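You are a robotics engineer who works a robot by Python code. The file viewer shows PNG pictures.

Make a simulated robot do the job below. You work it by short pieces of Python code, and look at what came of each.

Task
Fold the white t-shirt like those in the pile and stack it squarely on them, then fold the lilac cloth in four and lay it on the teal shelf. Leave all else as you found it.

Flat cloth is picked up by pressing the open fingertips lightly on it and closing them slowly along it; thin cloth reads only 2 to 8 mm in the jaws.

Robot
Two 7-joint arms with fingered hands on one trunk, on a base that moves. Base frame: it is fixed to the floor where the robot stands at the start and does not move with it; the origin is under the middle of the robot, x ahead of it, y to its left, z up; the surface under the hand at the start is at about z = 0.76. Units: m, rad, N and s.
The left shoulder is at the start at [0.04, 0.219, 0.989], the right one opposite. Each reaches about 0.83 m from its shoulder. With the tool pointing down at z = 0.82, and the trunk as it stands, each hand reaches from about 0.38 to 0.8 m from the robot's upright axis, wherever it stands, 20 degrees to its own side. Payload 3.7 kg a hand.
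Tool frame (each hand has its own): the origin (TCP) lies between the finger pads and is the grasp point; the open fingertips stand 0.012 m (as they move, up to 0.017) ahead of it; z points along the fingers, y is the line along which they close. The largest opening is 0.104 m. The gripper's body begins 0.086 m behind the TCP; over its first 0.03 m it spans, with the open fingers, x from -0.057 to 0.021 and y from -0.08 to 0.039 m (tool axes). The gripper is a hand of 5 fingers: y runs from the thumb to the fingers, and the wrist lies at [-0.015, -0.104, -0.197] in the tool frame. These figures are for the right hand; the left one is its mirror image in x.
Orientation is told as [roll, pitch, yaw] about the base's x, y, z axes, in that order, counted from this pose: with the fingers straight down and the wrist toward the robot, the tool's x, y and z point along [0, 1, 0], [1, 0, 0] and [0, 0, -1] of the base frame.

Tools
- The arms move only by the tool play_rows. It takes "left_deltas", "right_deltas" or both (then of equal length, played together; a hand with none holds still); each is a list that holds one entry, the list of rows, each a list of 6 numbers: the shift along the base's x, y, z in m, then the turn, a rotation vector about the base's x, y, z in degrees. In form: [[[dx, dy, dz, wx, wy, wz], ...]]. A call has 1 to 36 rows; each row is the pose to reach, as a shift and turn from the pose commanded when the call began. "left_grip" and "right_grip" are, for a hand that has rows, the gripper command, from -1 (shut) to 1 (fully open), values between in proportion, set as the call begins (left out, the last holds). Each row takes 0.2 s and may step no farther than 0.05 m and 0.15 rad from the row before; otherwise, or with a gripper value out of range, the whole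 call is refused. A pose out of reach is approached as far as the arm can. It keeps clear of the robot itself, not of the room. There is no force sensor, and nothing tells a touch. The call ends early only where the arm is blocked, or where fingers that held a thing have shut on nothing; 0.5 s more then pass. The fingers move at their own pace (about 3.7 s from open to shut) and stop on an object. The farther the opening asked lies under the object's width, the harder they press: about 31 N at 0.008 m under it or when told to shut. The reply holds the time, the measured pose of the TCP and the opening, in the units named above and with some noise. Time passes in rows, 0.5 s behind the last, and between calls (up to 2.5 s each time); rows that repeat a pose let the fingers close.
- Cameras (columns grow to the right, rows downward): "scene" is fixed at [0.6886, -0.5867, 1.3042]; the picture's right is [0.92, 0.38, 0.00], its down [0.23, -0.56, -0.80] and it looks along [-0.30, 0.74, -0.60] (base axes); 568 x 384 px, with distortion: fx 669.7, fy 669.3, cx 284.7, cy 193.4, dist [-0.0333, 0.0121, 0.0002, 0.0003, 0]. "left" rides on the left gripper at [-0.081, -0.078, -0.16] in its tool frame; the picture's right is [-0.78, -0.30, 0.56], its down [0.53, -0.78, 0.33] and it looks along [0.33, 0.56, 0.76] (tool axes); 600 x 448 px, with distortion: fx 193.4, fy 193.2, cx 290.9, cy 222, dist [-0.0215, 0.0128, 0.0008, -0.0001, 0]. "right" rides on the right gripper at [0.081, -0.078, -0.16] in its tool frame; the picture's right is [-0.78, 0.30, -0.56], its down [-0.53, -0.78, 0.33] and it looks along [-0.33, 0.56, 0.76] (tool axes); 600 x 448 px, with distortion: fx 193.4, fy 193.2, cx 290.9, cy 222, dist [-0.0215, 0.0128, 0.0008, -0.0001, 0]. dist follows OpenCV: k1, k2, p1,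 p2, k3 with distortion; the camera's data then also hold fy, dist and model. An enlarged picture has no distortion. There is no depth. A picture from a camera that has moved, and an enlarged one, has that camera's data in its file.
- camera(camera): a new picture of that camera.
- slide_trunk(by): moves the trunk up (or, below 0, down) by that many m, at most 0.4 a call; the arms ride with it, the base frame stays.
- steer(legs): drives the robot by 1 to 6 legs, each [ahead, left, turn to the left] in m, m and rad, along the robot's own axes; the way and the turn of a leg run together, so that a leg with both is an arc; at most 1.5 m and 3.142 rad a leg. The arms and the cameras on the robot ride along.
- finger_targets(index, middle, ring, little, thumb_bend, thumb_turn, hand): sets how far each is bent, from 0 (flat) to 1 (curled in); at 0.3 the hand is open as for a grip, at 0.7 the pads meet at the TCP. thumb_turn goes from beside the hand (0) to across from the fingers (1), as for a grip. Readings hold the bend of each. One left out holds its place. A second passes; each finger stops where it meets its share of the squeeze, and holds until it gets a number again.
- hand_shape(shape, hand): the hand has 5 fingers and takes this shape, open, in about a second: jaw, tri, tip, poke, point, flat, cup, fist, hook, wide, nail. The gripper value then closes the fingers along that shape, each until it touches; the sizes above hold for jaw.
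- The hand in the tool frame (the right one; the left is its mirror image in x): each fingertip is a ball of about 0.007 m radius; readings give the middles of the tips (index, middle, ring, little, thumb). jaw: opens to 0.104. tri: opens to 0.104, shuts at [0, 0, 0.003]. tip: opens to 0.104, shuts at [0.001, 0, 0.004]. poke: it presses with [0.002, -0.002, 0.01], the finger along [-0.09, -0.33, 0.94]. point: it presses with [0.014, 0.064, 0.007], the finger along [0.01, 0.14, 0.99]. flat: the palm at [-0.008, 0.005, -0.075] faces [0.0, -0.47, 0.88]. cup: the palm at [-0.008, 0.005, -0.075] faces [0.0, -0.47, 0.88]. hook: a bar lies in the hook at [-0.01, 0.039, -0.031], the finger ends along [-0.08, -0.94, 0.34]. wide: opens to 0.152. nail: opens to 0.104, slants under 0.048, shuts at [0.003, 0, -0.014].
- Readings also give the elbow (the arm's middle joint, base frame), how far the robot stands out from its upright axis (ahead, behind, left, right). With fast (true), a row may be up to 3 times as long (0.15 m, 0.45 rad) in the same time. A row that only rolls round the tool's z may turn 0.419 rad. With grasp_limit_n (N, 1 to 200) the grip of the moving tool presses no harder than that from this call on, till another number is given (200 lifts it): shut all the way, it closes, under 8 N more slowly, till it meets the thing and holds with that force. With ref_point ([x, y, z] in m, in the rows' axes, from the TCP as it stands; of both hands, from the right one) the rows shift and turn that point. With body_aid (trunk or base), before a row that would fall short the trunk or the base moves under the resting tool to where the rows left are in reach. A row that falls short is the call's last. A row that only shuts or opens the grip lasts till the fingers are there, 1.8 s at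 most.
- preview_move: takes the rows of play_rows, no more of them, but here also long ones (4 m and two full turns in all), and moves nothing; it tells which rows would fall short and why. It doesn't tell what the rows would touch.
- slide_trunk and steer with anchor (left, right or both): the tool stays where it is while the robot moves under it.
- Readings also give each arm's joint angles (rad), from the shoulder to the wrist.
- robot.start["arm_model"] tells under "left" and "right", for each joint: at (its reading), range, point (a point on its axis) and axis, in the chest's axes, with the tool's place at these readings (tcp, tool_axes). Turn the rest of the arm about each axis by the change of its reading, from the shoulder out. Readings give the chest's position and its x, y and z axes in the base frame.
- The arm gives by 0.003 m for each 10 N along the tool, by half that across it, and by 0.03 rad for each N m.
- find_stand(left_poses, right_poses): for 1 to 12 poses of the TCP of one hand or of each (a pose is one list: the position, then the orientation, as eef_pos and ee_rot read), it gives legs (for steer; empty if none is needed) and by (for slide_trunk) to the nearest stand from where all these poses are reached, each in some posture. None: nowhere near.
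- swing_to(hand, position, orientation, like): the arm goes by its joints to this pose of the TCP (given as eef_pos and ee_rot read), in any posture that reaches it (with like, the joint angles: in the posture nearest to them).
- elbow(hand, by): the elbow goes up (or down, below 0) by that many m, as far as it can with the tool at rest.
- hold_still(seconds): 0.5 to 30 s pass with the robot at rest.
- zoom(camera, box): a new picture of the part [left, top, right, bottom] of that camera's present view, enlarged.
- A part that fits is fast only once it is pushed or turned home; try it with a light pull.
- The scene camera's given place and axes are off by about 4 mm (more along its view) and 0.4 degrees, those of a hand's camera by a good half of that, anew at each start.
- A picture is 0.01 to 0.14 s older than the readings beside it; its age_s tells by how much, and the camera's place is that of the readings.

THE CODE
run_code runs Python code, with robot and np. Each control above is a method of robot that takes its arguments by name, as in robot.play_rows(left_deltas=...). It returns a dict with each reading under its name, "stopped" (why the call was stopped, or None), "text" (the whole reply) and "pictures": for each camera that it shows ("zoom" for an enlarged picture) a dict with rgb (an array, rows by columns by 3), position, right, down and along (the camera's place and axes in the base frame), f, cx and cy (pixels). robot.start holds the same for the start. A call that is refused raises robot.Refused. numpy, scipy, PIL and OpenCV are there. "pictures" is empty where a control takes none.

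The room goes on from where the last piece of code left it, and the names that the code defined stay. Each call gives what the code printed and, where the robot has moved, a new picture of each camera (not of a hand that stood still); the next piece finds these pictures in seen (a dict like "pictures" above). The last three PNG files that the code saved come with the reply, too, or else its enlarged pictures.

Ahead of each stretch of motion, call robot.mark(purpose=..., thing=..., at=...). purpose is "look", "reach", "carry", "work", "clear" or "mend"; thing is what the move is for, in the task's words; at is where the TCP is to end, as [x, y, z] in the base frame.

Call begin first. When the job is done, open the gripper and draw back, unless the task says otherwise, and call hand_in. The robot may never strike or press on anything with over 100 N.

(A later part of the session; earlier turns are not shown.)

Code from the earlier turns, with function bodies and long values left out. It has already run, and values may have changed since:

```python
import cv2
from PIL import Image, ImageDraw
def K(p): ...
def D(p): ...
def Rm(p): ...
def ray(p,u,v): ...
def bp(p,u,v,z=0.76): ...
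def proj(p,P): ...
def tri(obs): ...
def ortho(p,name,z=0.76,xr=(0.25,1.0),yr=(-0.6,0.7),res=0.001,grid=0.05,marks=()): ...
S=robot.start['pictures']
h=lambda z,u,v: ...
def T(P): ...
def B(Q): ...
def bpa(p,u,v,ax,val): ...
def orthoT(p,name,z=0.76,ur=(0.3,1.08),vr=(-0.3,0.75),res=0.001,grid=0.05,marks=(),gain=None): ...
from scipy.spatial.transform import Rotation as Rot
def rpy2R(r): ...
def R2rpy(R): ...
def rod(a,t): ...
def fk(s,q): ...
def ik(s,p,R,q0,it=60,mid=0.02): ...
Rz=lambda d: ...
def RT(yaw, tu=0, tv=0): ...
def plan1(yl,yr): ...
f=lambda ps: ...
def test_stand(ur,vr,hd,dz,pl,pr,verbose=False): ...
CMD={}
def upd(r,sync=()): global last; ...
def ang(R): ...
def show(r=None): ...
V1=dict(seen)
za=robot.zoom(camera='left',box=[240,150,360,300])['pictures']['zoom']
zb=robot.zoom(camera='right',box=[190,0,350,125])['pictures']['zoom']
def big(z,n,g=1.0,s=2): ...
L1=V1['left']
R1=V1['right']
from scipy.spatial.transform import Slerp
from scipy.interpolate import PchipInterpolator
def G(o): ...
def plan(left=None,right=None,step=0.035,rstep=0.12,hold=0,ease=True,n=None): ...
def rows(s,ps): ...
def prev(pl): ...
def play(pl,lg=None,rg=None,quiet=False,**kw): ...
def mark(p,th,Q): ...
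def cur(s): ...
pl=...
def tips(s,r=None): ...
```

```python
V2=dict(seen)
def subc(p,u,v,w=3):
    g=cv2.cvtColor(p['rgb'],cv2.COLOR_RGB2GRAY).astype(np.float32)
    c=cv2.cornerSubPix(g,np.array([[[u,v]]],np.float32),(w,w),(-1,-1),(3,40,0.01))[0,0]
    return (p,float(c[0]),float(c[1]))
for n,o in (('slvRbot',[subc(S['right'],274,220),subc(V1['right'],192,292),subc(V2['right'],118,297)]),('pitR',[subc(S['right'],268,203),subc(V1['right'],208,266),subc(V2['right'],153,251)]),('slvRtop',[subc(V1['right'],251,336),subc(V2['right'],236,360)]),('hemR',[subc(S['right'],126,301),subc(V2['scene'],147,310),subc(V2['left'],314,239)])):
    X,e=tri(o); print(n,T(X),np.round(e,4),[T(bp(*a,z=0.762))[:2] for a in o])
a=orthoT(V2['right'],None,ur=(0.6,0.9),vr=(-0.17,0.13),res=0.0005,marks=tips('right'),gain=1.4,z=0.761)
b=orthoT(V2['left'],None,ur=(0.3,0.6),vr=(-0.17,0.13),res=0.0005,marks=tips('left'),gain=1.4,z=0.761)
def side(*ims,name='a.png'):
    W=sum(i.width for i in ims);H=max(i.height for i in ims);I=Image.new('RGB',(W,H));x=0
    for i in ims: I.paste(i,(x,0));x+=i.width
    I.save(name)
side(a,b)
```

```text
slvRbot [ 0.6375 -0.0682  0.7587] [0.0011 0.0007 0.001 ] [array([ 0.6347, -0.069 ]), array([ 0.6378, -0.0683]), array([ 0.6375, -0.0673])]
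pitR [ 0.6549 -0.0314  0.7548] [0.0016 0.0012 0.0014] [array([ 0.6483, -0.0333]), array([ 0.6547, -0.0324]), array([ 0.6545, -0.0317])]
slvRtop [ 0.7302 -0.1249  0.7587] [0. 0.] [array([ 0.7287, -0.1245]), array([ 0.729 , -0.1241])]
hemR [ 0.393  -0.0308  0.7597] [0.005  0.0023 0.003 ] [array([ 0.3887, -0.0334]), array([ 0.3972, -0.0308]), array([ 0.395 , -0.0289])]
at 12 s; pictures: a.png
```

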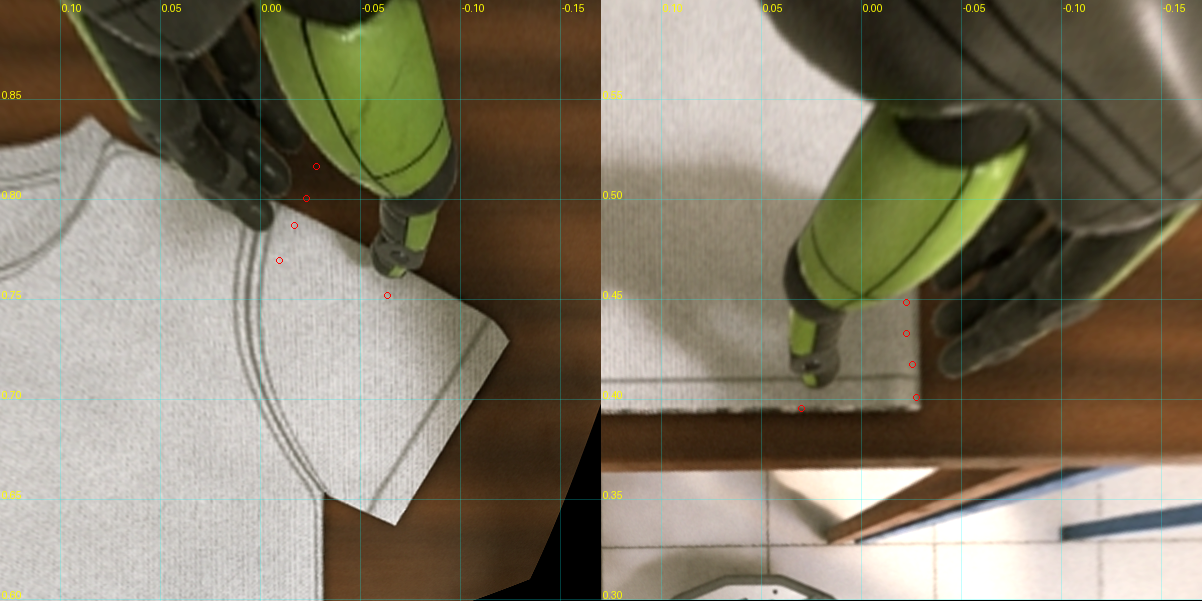

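```python
mark('reach','white t-shirt',[0.767,-0.038,0.768])
pl=plan(left=[([0.413,0.005,0.779],None),([0.414,0.005,0.768],None)],right=[([0.767,-0.038,0.779],None),([0.767,-0.038,0.768],None)],step=0.009)
play(pl)
for s in ('left','right'): print(s,last[s+'_bend'],last[s+'_fingertips'],'\n',tips(s))
```

```text
t 13.2 stopped None robot [0.0691, 0.0013, 0.005] chest [0.0703, -0.001, 1.1067]
  left [0.4121 0.0053 0.771 ] cmd [0.414 0.005 0.768] yaw -80 z [ 0.  0. -1.] open 0.042 q [1.007, 0.126, -1.415, 1.7, 1.215, -1.086, -0.325] elb [0.26 0.36 0.94]
  right [ 0.7669 -0.0376  0.7724] cmd [ 0.767 -0.038  0.768] yaw 65 z [-0.  0. -1.] open 0.0427 q [1.045, 0.688, -0.916, 0.885, 1.531, -1.051, -0.808] elb [ 0.47 -0.25  0.99]
left [0.54, 0.54, 0.54, 0.53, 0.54, 1.0] [[-0.0058, 0.0279, 0.0036], [0.0116, 0.0279, 0.004], [0.0267, 0.029, -0.0004], [0.0421, 0.0315, -0.0128], [-0.0008, -0.0292, 0.0032]] 
 [[ 0.4113 -0.0232  0.7674]
 [ 0.4284 -0.0201  0.767 ]
 [ 0.4435 -0.0185  0.7714]
 [ 0.4591 -0.0183  0.7838]
 [ 0.4062  0.0339  0.7678]]
right [0.54, 0.54, 0.54, 0.54, 0.54, 1.0] [[0.0071, 0.0278, 0.0047], [-0.0121, 0.0284, 0.0033], [-0.0269, 0.0285, -0.0002], [-0.043, 0.0309, -0.0113], [0.0002, -0.029, 0.0027]] 
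 [[ 0.7722 -0.0094  0.7678]
 [ 0.7898 -0.017   0.7692]
 [ 0.8033 -0.0231  0.7727]
 [ 0.8189 -0.0278  0.7837]
 [ 0.7545 -0.0638  0.7696]]
at 13 s; pictures: scene, right, left
```

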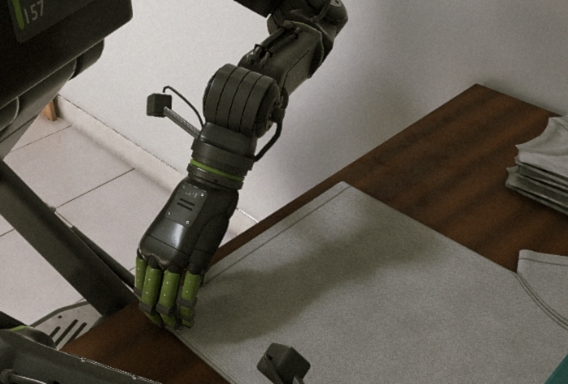

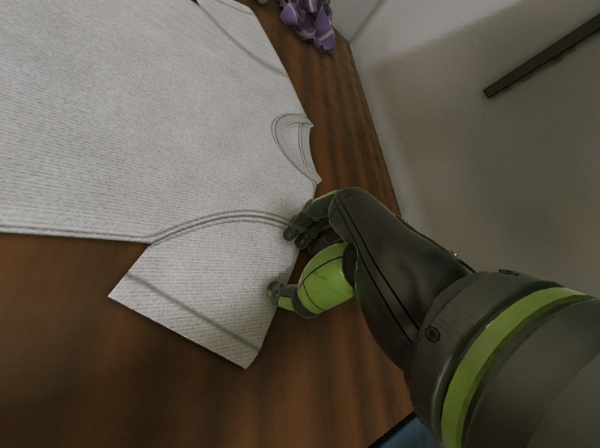

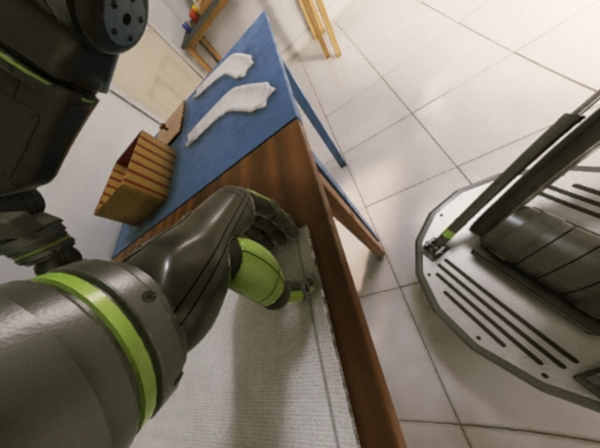

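```python
def stay(sides,n): return {s:[CMD[s]]*n for s in sides}
mark('work','white t-shirt',[0.767,-0.038,0.768])
play(stay(('left','right'),2),lg=-1,rg=-1)
for s in ('left','right'): print(s,last[s+'_bend'],last[s+'_fingertips'],'\n',tips(s))
def fz(s,n=None,g=1.3,box=None):
    box=box or ([220,170,380,330] if s=='left' else [205,170,365,330])
    z=robot.zoom(camera=s,box=box)['pictures']['zoom']
    return Image.fromarray((z['rgb'].astype(float)*g).clip(0,255).astype(np.uint8))
side(fz('left'),fz('right',g=1.6))
```

```text
t 15.9 stopped None robot [0.0691, 0.0013, 0.005] chest [0.0705, -0.0014, 1.1066]
  left [0.4129 0.0043 0.7715] cmd [0.414 0.005 0.768] yaw -80 z [ 0.  0. -1.] open 0.0 q [1.009, 0.124, -1.415, 1.698, 1.215, -1.086, -0.323] elb [0.26 0.36 0.94]
  right [ 0.7675 -0.0384  0.772 ] cmd [ 0.767 -0.038  0.768] yaw 65 z [-0.  0. -1.] open 0.0 q [1.045, 0.688, -0.916, 0.881, 1.531, -1.051, -0.81] elb [ 0.47 -0.25  0.99]
left [0.68, 0.71, 0.71, 0.72, 0.69, 1.0] [[-0.0058, 0.0043, 0.0047], [0.0067, 0.004, 0.0037], [0.027, 0.0002, 0.0006], [0.0422, 0.0016, -0.0128], [0.0002, -0.0109, 0.0044]] 
 [[ 0.408  -0.001   0.7668]
 [ 0.4202  0.0015  0.7678]
 [ 0.4395  0.0088  0.771 ]
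 [ 0.4547  0.0101  0.7844]
 [ 0.4112  0.015   0.7671]]
right [0.71, 0.73, 0.72, 0.72, 0.65, 1.0] [[0.0059, 0.0007, 0.0029], [-0.0103, -0.0037, 0.0019], [-0.0277, -0.0001, 0.0], [-0.0432, 0.0017, -0.0128], [0.0017, -0.0133, 0.0028]] 
 [[ 0.7625 -0.0352  0.7691]
 [ 0.7753 -0.0461  0.7701]
 [ 0.7926 -0.0501  0.7719]
 [ 0.8074 -0.0551  0.7847]
 [ 0.7604 -0.0497  0.7692]]
at 16 s; pictures: scene, right, left, a.png
```

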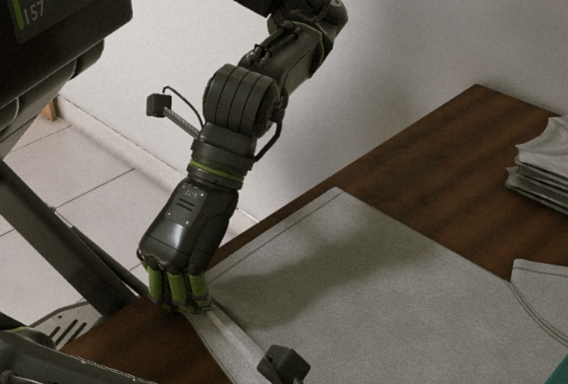

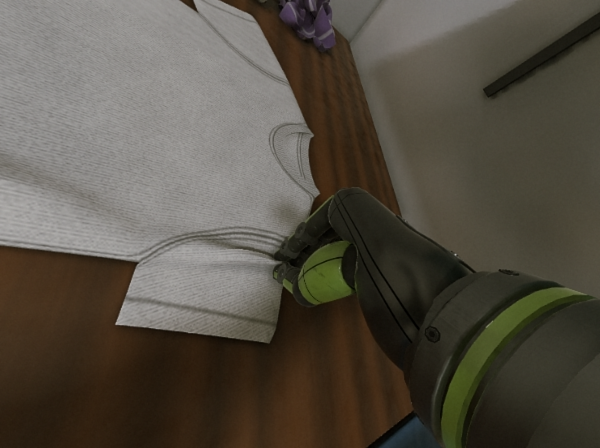

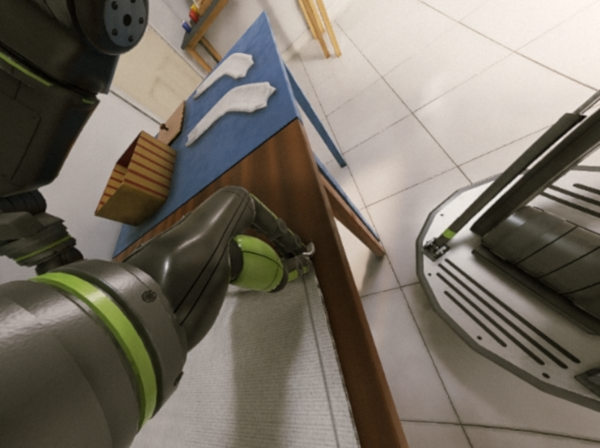

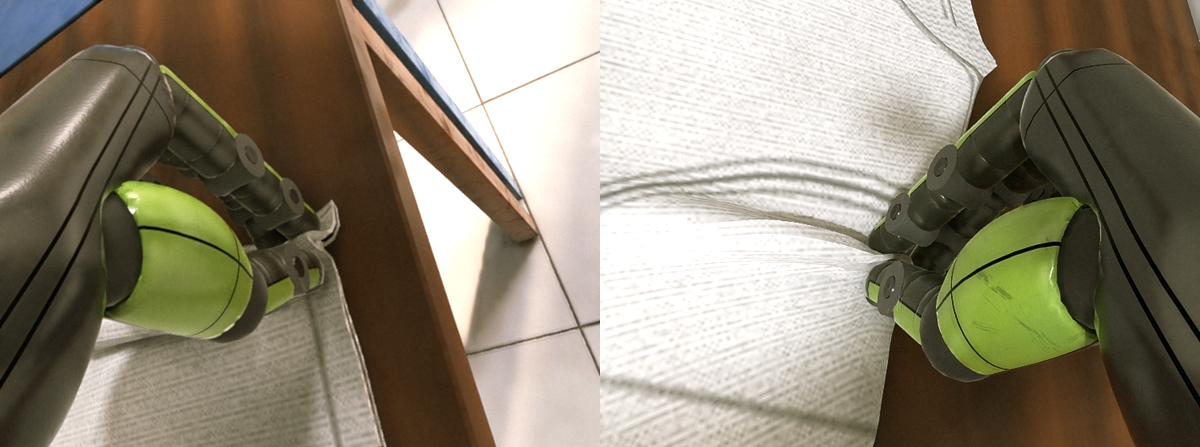

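```python
upL=[([0.409,-0.02,0.83],RT(-80)),([0.400,-0.055,0.92],RT(-75)),([0.399,-0.085,1.157],RT(-65))]
upR=[([0.762,-0.042,0.86],RT(65,12)),([0.753,-0.06,0.96],RT(65,28)),([0.752,-0.085,1.20],RT(65,30))]
dnL=[([0.399,0.1,0.975],RT(-75)),([0.40,0.27,0.81],RT(-80))]
dnR=[([0.752,0.1,1.02],RT(65,30)),([0.753,0.27,0.85],RT(65,15))]
prev(plan(left=upL+dnL,right=upR+dnR,step=0.04))
```

```text
PREVIEW 27 rows: every row is in reach
left fingertips at the last pose, as now bent (base frame): [[0.464, 0.098, 0.806], [0.477, 0.095, 0.807], [0.497, 0.095, 0.81], [0.511, 0.09, 0.824], [0.473, 0.111, 0.807]]
right fingertips at the last pose, as now bent (base frame): [[0.797, -0.029, 0.846], [0.804, -0.043, 0.85], [0.818, -0.053, 0.857], [0.826, -0.062, 0.873], [0.79, -0.042, 0.846]]
at 16 s; pictures: scene
```

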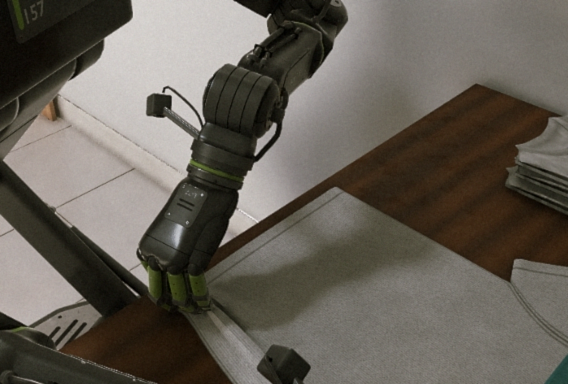

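```python
mark('work','white t-shirt',[0.753,-0.06,0.96])
play(plan(left=upL[:2],right=upR[:2],step=0.022))
```

```text
t 18.4 stopped None robot [0.0691, 0.0013, 0.005] chest [0.0715, -0.0026, 1.1086]
  left [ 0.3984 -0.0548  0.9215] cmd [ 0.4   -0.055  0.92 ] yaw -75 z [-0.  0. -1.] open 0.0 q [1.363, -0.049, -1.356, 1.791, 1.349, -1.189, 0.101] elb [0.32 0.33 1.05]
  right [ 0.753  -0.0599  0.9601] cmd [ 0.753 -0.06   0.96 ] yaw 67 z [ 0.47  0.   -0.88] open 0.0 q [1.108, 1.079, -0.892, 1.632, 1.265, -0.902, -0.428] elb [ 0.43 -0.36  1.05]
at 18 s; pictures: scene, right, left
```

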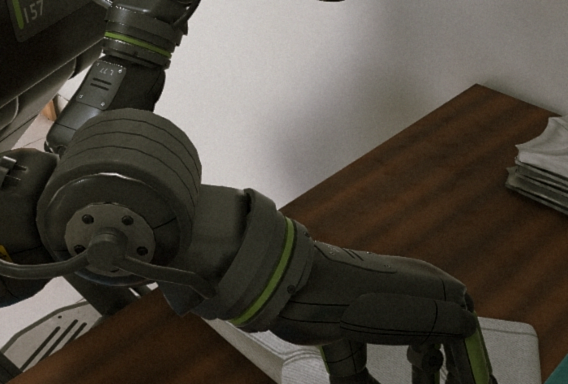

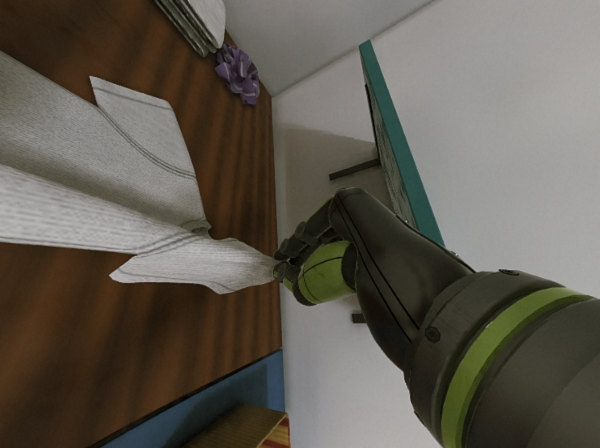

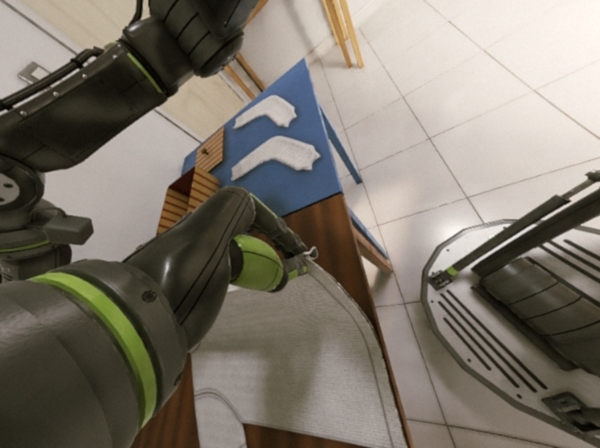

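```python
V3=dict(seen)
X,e=tri([(V1['left'],351,45),(V3['right'],360,43)]); print(T(X),e)
print(bpa(V3['right'],425,238,2,1.079),bpa(V3['right'],444,246,2,1.097),bpa(V3['right'],370,39,2,1.097))
if T(X)[0]>0.81:
    mark('work','white t-shirt',[0.752,-0.085,1.20])
    play(plan(left=upL[2:],right=upR[2:],step=0.025))
```

```text
[0.8125 0.2829 1.0842] [0.0011902572540036195, 0.0011902572540040727]
[ 0.7708 -0.0591  1.079 ] [ 0.8086 -0.0617  1.097 ] [0.8001 0.2566 1.097 ]
t 21.9 stopped None robot [0.0691, 0.0013, 0.005] chest [0.0711, -0.0027, 1.1075]
  left [ 0.3975 -0.0851  1.1583] cmd [ 0.399 -0.085  1.157] yaw -65 z [-0.01 -0.   -1.  ] open 0.0 q [2.279, -0.093, -1.456, 1.457, 2.199, -1.03, 0.124] elb [0.26 0.29 1.31]
  right [ 0.7524 -0.085   1.1999] cmd [ 0.752 -0.085  1.2  ] yaw 68 z [ 0.5   0.   -0.87] open 0.0 q [1.681, 0.904, -0.819, 1.323, 1.365, -1.426, -0.555] elb [ 0.46 -0.31  1.14]
at 22 s; pictures: scene, right, left
```

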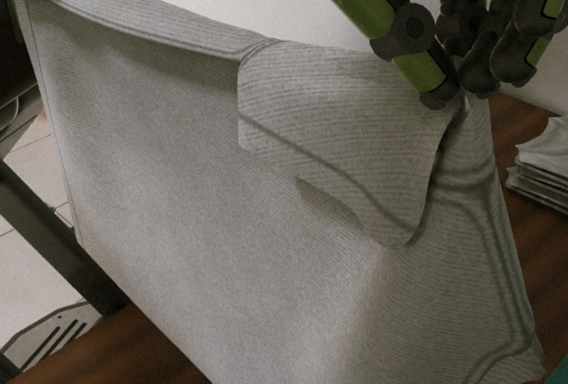

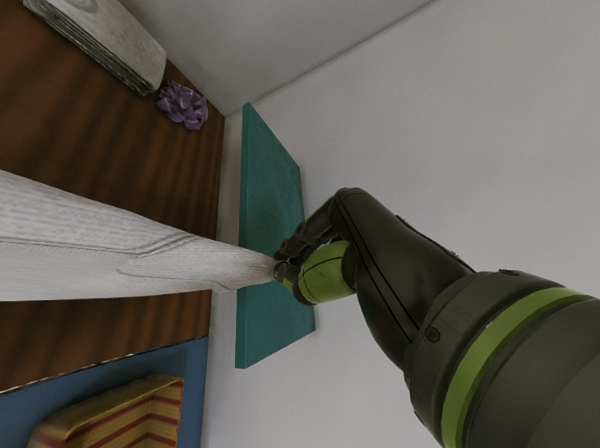

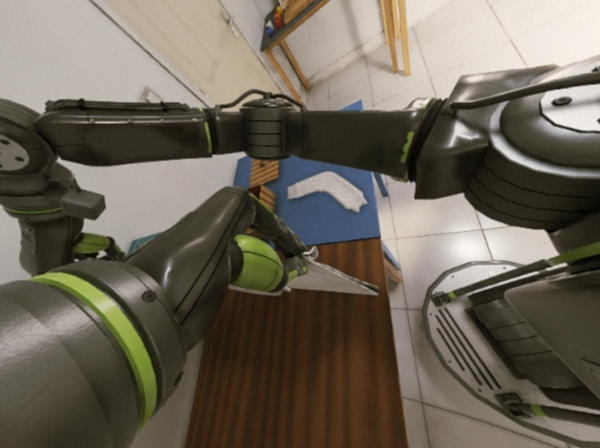

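```python
V4=dict(seen)
z=robot.zoom(camera='left',box=[260,230,400,330])['pictures']['zoom']; big(z,'a.png',1.3)
sc4=V4['scene']
for n,q in (('hem low corner',(80,243)),('armpit',(240,62)),('collar top',(487,185)),('collar low',(545,372)),('edge',(212,383))): print(n,bpa(sc4,*q,1,-0.085))
for n,q in (('FL top',(247,103)),('FR top',(245,368)),('BL top',(300,168)),('BR top',(315,330))): print(n,bpa(V4['right'],*q,2,1.097))
```

```text
hem low corner [ 0.3961 -0.085   0.8927]
armpit [ 0.6319 -0.085   1.157 ]
collar top [ 0.7705 -0.085   1.1535]
collar low [ 0.8133 -0.085   1.0797]
edge [ 0.5804 -0.085   0.8562]
FL top [0.8084 0.2652 1.097 ]
FR top [ 0.8192 -0.2034  1.097 ]
BL top [1.0915 0.2812 1.097 ]
BR top [ 1.0881 -0.2021  1.097 ]
at 22 s; pictures: a.png
```

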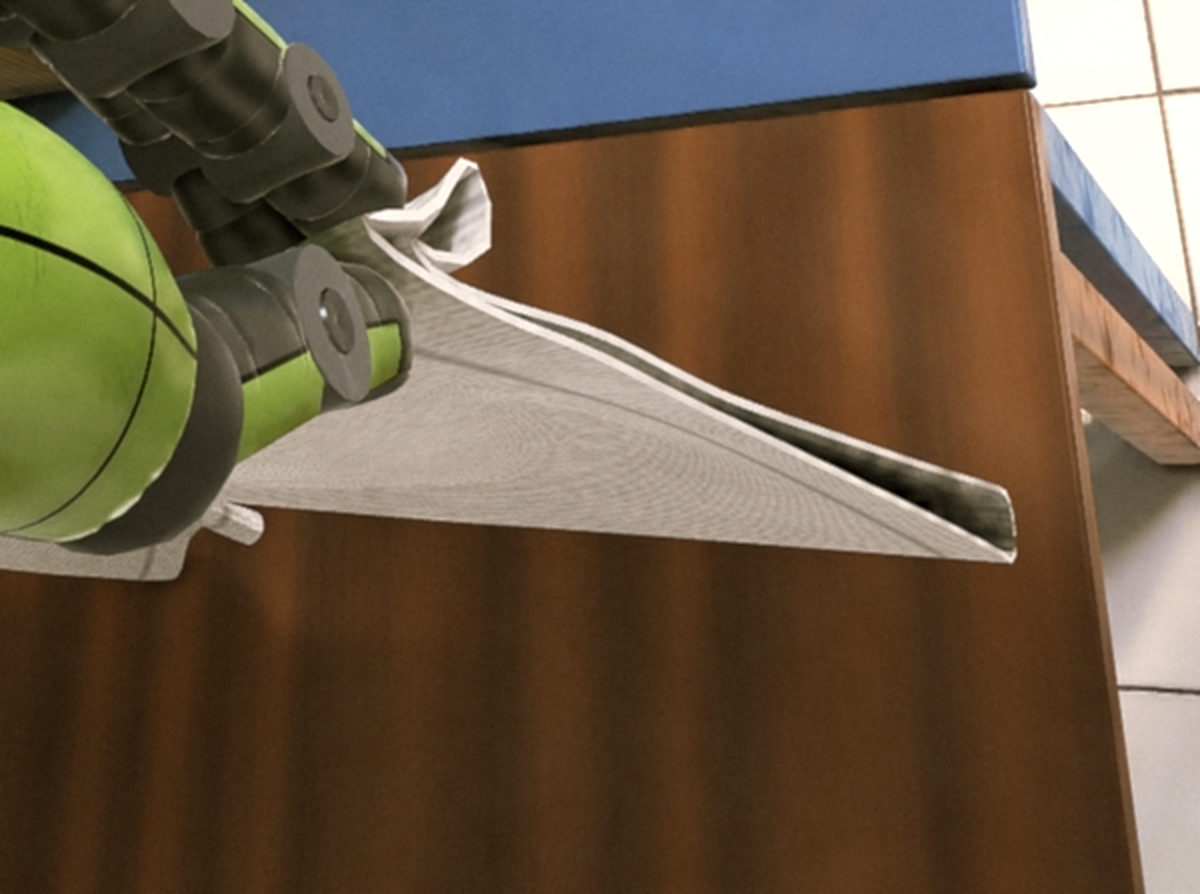

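```python
X,e=tri([(sc4,80,243),h(z,1012,525)]); print('hem low',T(X),e)
for zz in (0.76,0.78,0.80,0.85):
    print(zz,'tip',bpa(*h(z,178,578),2,zz),'cuff low corner',bpa(*h(z,260,525),2,zz),'armpit',bpa(*h(z,230,497),2,zz))
z5=robot.zoom(camera='left',box=[255,275,315,320])['pictures']['zoom']; big(z5,'a.png',1.8)
```

```text
hem low [ 0.3748 -0.0747  0.8735] [0.0010284119899441435, 0.0010284119899442127]
0.76 tip [ 0.7046 -0.0515  0.76  ] cuff low corner [ 0.6673 -0.0723  0.76  ] armpit [ 0.6822 -0.0823  0.76  ]
0.78 tip [ 0.6898 -0.0513  0.78  ] cuff low corner [ 0.6538 -0.0714  0.78  ] armpit [ 0.6682 -0.081   0.78  ]
0.8 tip [ 0.6751 -0.0512  0.8   ] cuff low corner [ 0.6404 -0.0706  0.8   ] armpit [ 0.6543 -0.0798  0.8   ]
0.85 tip [ 0.6382 -0.0509  0.85  ] cuff low corner [ 0.6069 -0.0683  0.85  ] armpit [ 0.6194 -0.0767  0.85  ]
at 22 s; pictures: a.png
```

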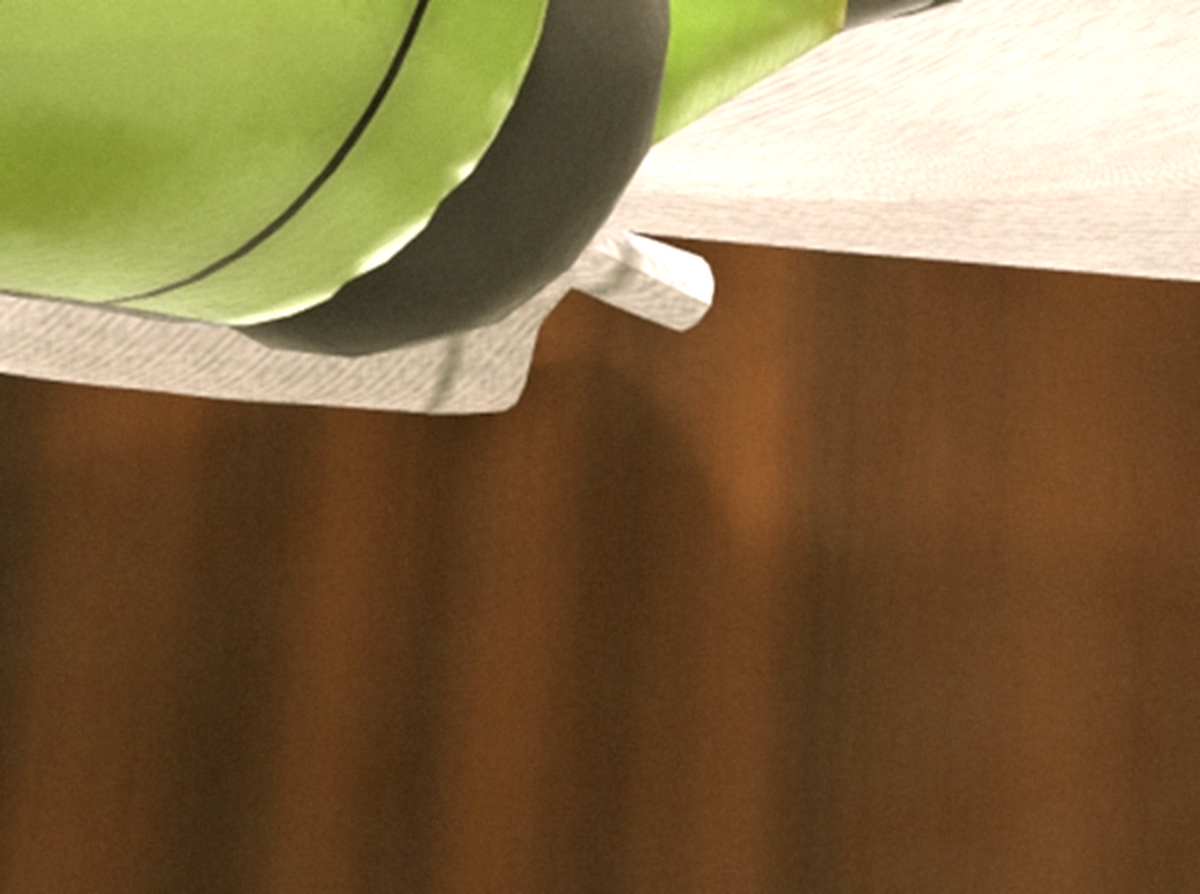

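```python
vz=[(-0.135,1.205),(-0.085,1.18),(-0.028,1.145),(0.099,1.02),(0.249,0.87)]
us=[0,0.003,0.005,0.006,0.012]; tl=[30,30,30,30,12]; yl=[-62,-65,-68,-75,-82]
wl=[([0.399+du,v,z_-0.043],RT(y)) for (v,z_),du,y in zip(vz,us,yl)]
wr=[([0.752+du,v,z_],RT(65,t)) for (v,z_),du,t in zip(vz,us,tl)]
pl=plan(left=wl,right=wr,step=0.02)
t=prev(pl)
if 'every row' in t:
    mark('work','white t-shirt',wr[-1][0]); play(pl)
```

```text
PREVIEW 30 rows: every row is in reach
left fingertips at the last pose, as now bent (base frame): [[0.466, 0.074, 0.823], [0.479, 0.071, 0.824], [0.5, 0.07, 0.827], [0.513, 0.065, 0.841], [0.475, 0.087, 0.824]]
right fingertips at the last pose, as now bent (base frame): [[0.799, -0.052, 0.865], [0.807, -0.066, 0.869], [0.82, -0.077, 0.875], [0.829, -0.086, 0.891], [0.793, -0.064, 0.867]]
t 29.6 stopped None robot [0.0691, 0.0013, 0.005] chest [0.0726, 0.0006, 1.1082]
  left [0.4091 0.25   0.828 ] cmd [0.411 0.249 0.827] yaw -82 z [-0. -0. -1.] open 0.0 q [1.538, 0.731, -1.792, 1.798, 2.028, -0.902, -0.977] elb [0.18 0.52 1.1 ]
  right [0.7638 0.2496 0.8693] cmd [0.764 0.249 0.87 ] yaw 66 z [ 0.21 -0.   -0.98] open 0.0 q [1.34, 0.079, -1.026, 0.583, 1.108, -0.901, -0.429] elb [ 0.48 -0.05  1.05]
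at 30 s; pictures: scene, right, left
```

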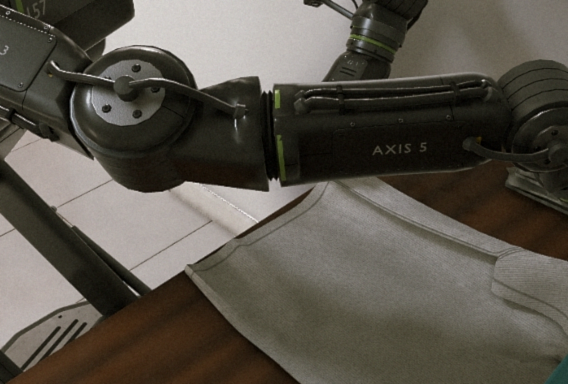

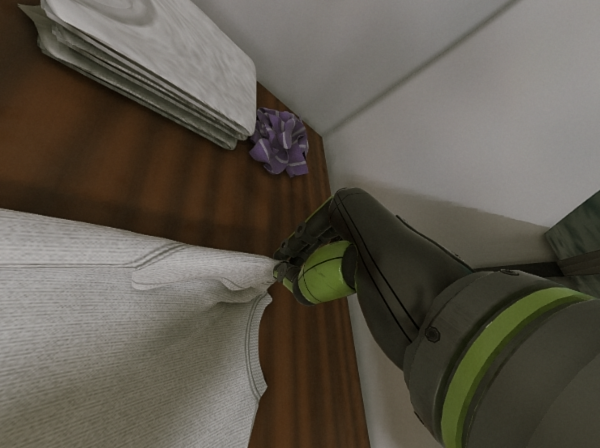

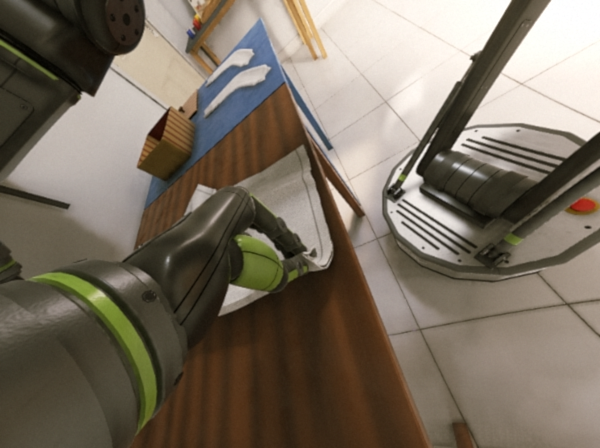

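```python
V5=dict(seen)
kw=dict(ur=(0.33,0.88),vr=(-0.12,0.38),res=0.001,z=0.762,gain=1.3)
side(orthoT(V5['scene'],None,**kw),orthoT(V5['right'],None,**kw),orthoT(V5['left'],None,**kw))
z=robot.zoom(camera='left',box=[170,130,370,330])['pictures']['zoom']; big(z,'b.png',1.2)
z=robot.zoom(camera='right',box=[100,200,340,440])['pictures']['zoom']; big(z,'c.png',1.5)
```

```text
at 30 s; pictures: a.png, b.png, c.png
```

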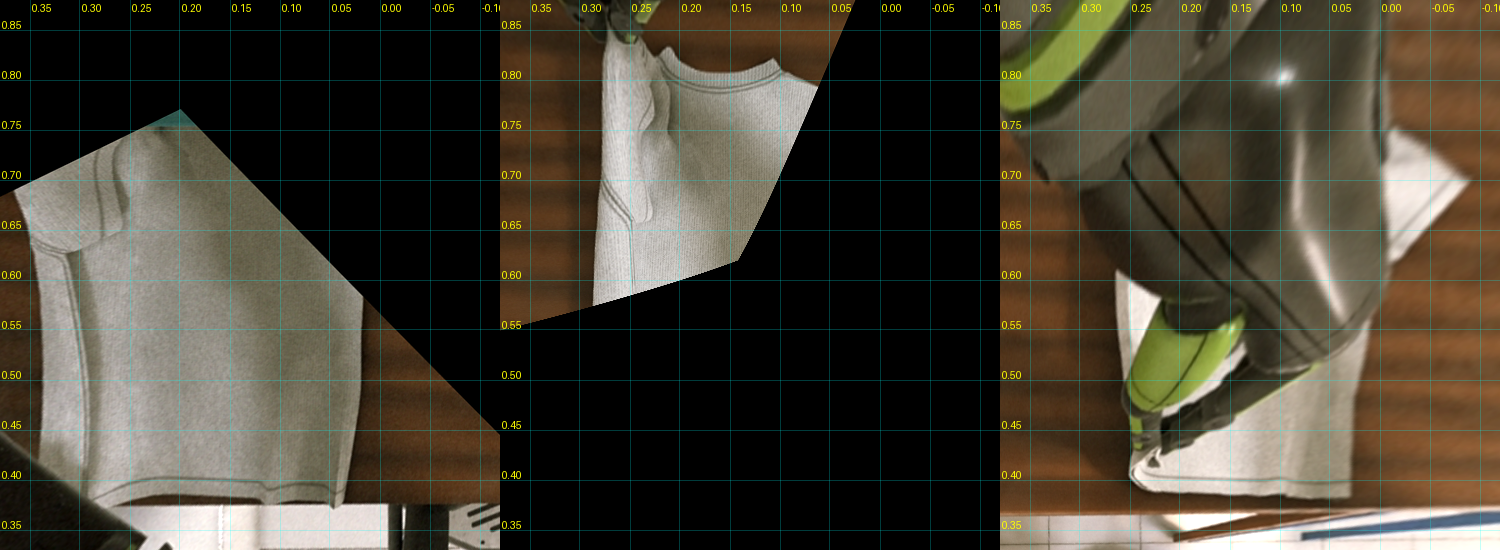

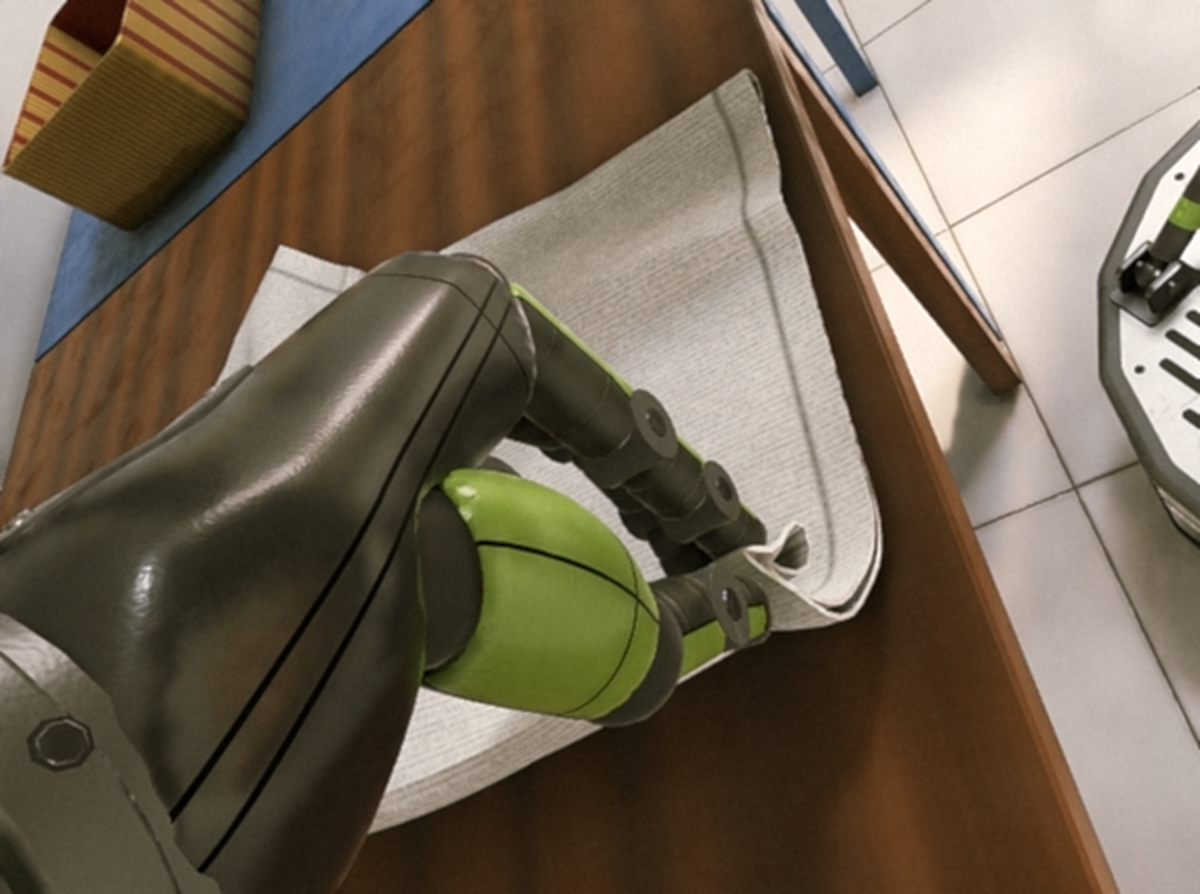

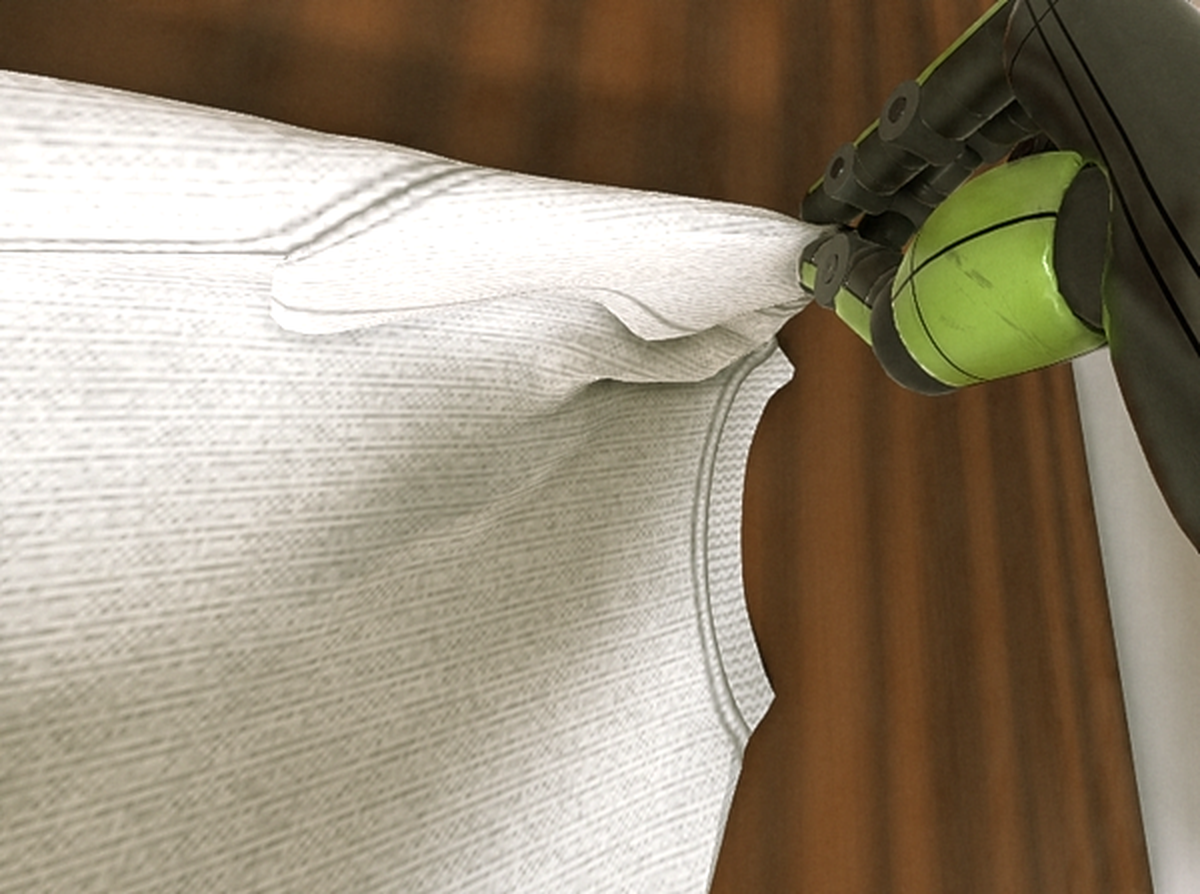

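```python
wl=[([0.412,0.225,0.835],RT(-82)),([0.413,0.205,0.815],RT(-82))]
wr=[([0.759,0.18,0.885],RT(66,10)),([0.755,0.118,0.856],RT(68,5))]
mark('work','white t-shirt',wr[-1][0]); play(plan(left=wl,right=wr,step=0.018))
z=robot.zoom(camera='right',box=[60,130,340,400])['pictures']['zoom']; big(z,'c.png',1.5)
```

```text
t 32.9 stopped None robot [0.0691, 0.0013, 0.005] chest [0.0724, -0.0003, 1.1085]
  left [0.4115 0.2048 0.8162] cmd [0.413 0.205 0.815] yaw -82 z [-0. -0. -1.] open 0.0 q [1.529, 0.627, -1.826, 1.813, 1.965, -0.82, -0.867] elb [0.2  0.5  1.09]
  right [0.755  0.1181 0.8563] cmd [0.755 0.118 0.856] yaw 68 z [ 0.08 -0.   -1.  ] open 0.0 q [1.213, 0.454, -0.965, 0.969, 1.283, -1.086, -0.494] elb [ 0.49 -0.17  1.02]
at 33 s; pictures: scene, right, left, c.png
```

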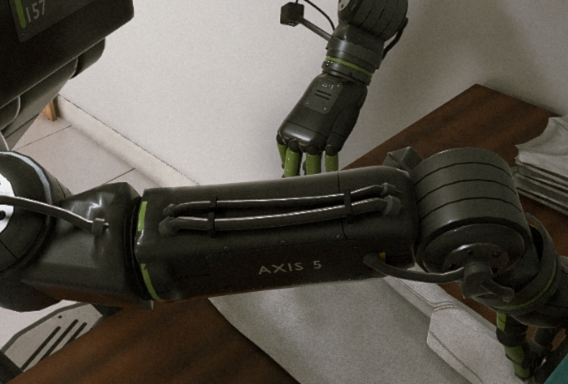

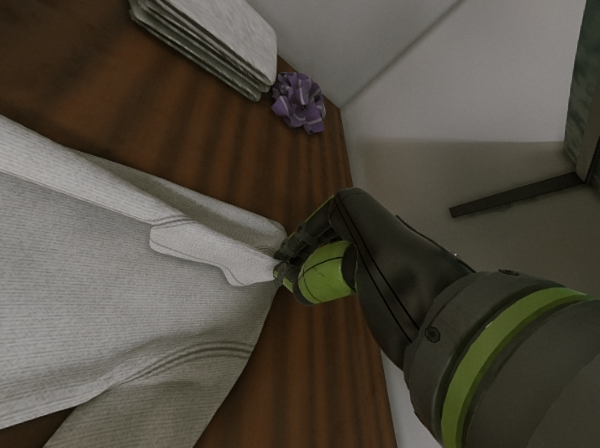

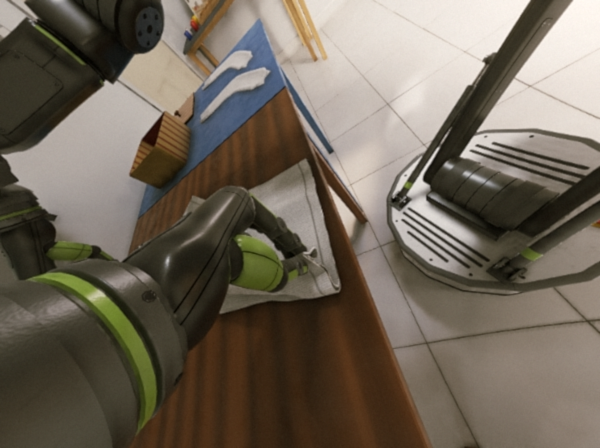

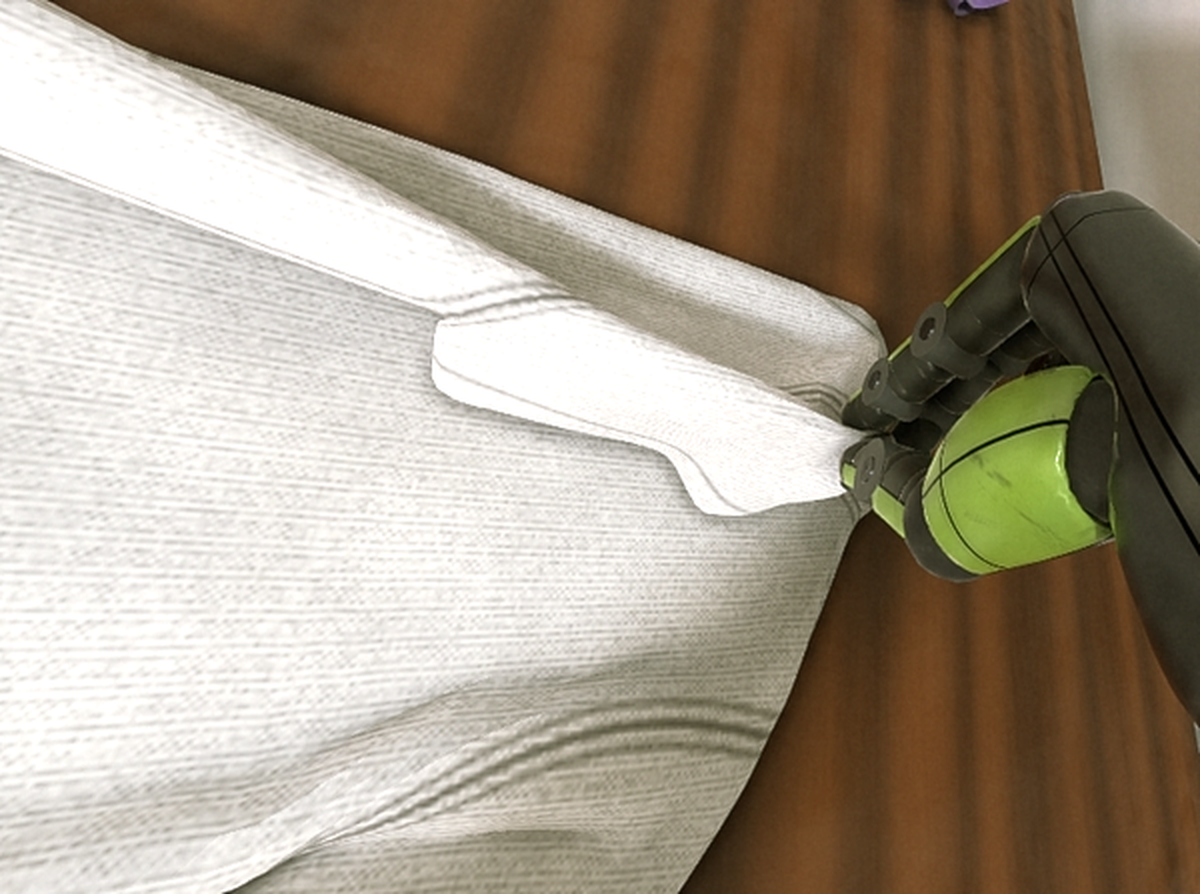

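```python
wl=[([0.413,0.228,0.797],RT(-82)),([0.413,0.250,0.782],RT(-82))]
wr=[([0.758,0.152,0.82],RT(70,0)),([0.761,0.184,0.786],RT(72,0))]
mark('work','white t-shirt',wr[-1][0]); play(plan(left=wl,right=wr,step=0.014))
V6=dict(seen) if False else None
def cams(): return {c:robot.camera(camera=c)['pictures'][c] for c in ('scene','left','right')}
V6=cams()
kw=dict(ur=(0.33,0.88),vr=(-0.12,0.38),res=0.001,z=0.765,gain=1.3)
side(orthoT(V6['scene'],None,**kw),orthoT(V6['right'],None,**kw),orthoT(V6['left'],None,**kw))
side(fz('left'),fz('right',g=1.6,box=[140,190,340,390]),name='b.png')
```

```text
t 35.1 stopped None robot [0.0691, 0.0013, 0.005] chest [0.0726, 0.0002, 1.1085]
  left [0.4116 0.2471 0.785 ] cmd [0.413 0.25  0.782] yaw -82 z [-0. -0. -1.] open 0.0 q [1.445, 0.696, -1.81, 1.738, 1.99, -0.855, -1.035] elb [0.18 0.51 1.07]
  right [0.7602 0.1756 0.7961] cmd [0.761 0.184 0.786] yaw 71 z [ 0.  0. -1.] open 0.0 q [1.339, 0.033, -0.757, 0.133, 1.283, -1.014, -0.995] elb [ 0.47 -0.04  1.05]
at 35 s; pictures: scene, right, left, a.png, b.png
```

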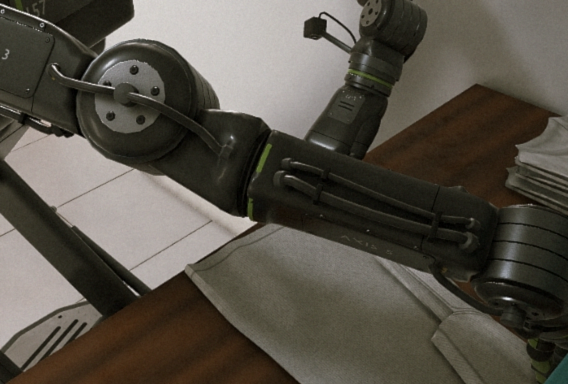

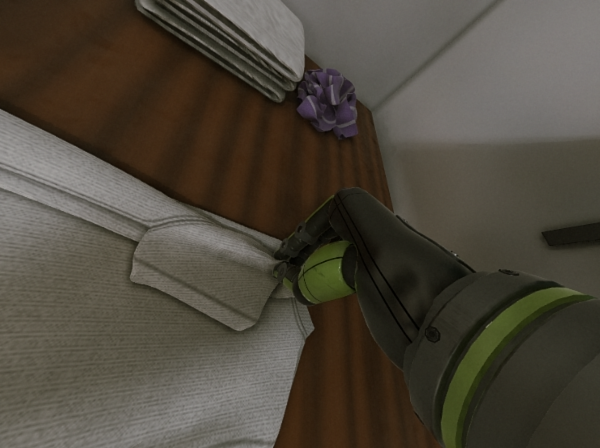

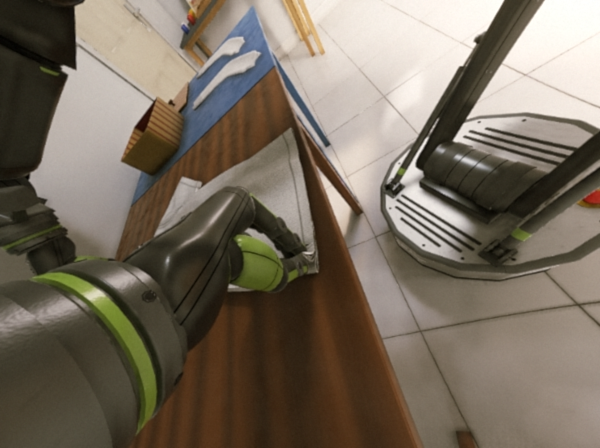

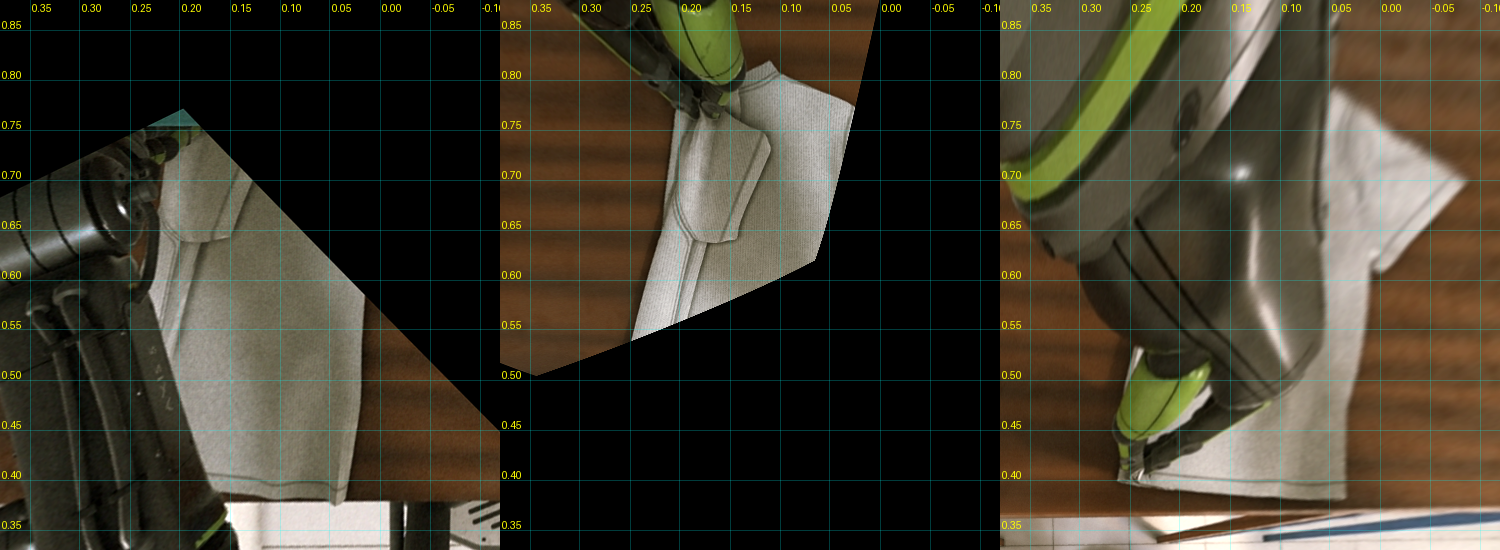

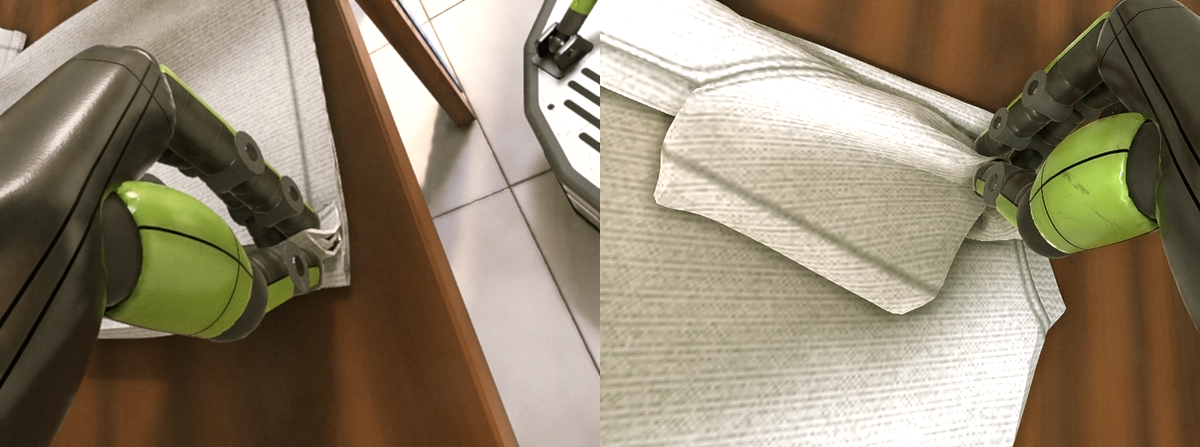

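```python
upd(last,('right',)); 
wl=[([0.414,0.268,0.803],RT(-82)),([0.416,0.293,0.797],RT(-82))]
wr=[([0.762,0.222,0.843],RT(66,12,8)),([0.767,0.272,0.835],RT(64,17,15))]
pl=plan(left=wl,right=wr,step=0.018)
t=prev(pl)
if 'every row' in t:
    mark('mend','white t-shirt',wr[-1][0]); play(pl)
    V6=cams()
    side(orthoT(V6['scene'],None,**kw),orthoT(V6['right'],None,**kw),orthoT(V6['left'],None,**kw))
```

```text
PREVIEW 8 rows: every row is in reach
left fingertips at the last pose, as now bent (base frame): [[0.486, 0.11, 0.795], [0.499, 0.108, 0.796], [0.519, 0.107, 0.799], [0.533, 0.101, 0.813], [0.496, 0.123, 0.796]]
right fingertips at the last pose, as now bent (base frame): [[0.81, -0.032, 0.831], [0.817, -0.046, 0.833], [0.829, -0.059, 0.839], [0.835, -0.07, 0.854], [0.803, -0.044, 0.829]]
t 37.9 stopped None robot [0.0691, 0.0013, 0.005] chest [0.0725, 0.0007, 1.1093]
  left [0.4142 0.291  0.8003] cmd [0.416 0.293 0.797] yaw -82 z [-0. -0. -1.] open 0.0 q [1.445, 0.771, -1.754, 1.682, 2.053, -0.963, -1.148] elb [0.16 0.53 1.08]
  right [0.766  0.2708 0.8351] cmd [0.767 0.272 0.835] yaw 65 z [ 0.29  0.25 -0.92] open 0.0 q [1.11, 0.113, -0.792, 0.719, 1.047, -0.639, -0.536] elb [ 0.46 -0.07  0.98]
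at 38 s; pictures: scene, right, left, a.png
```

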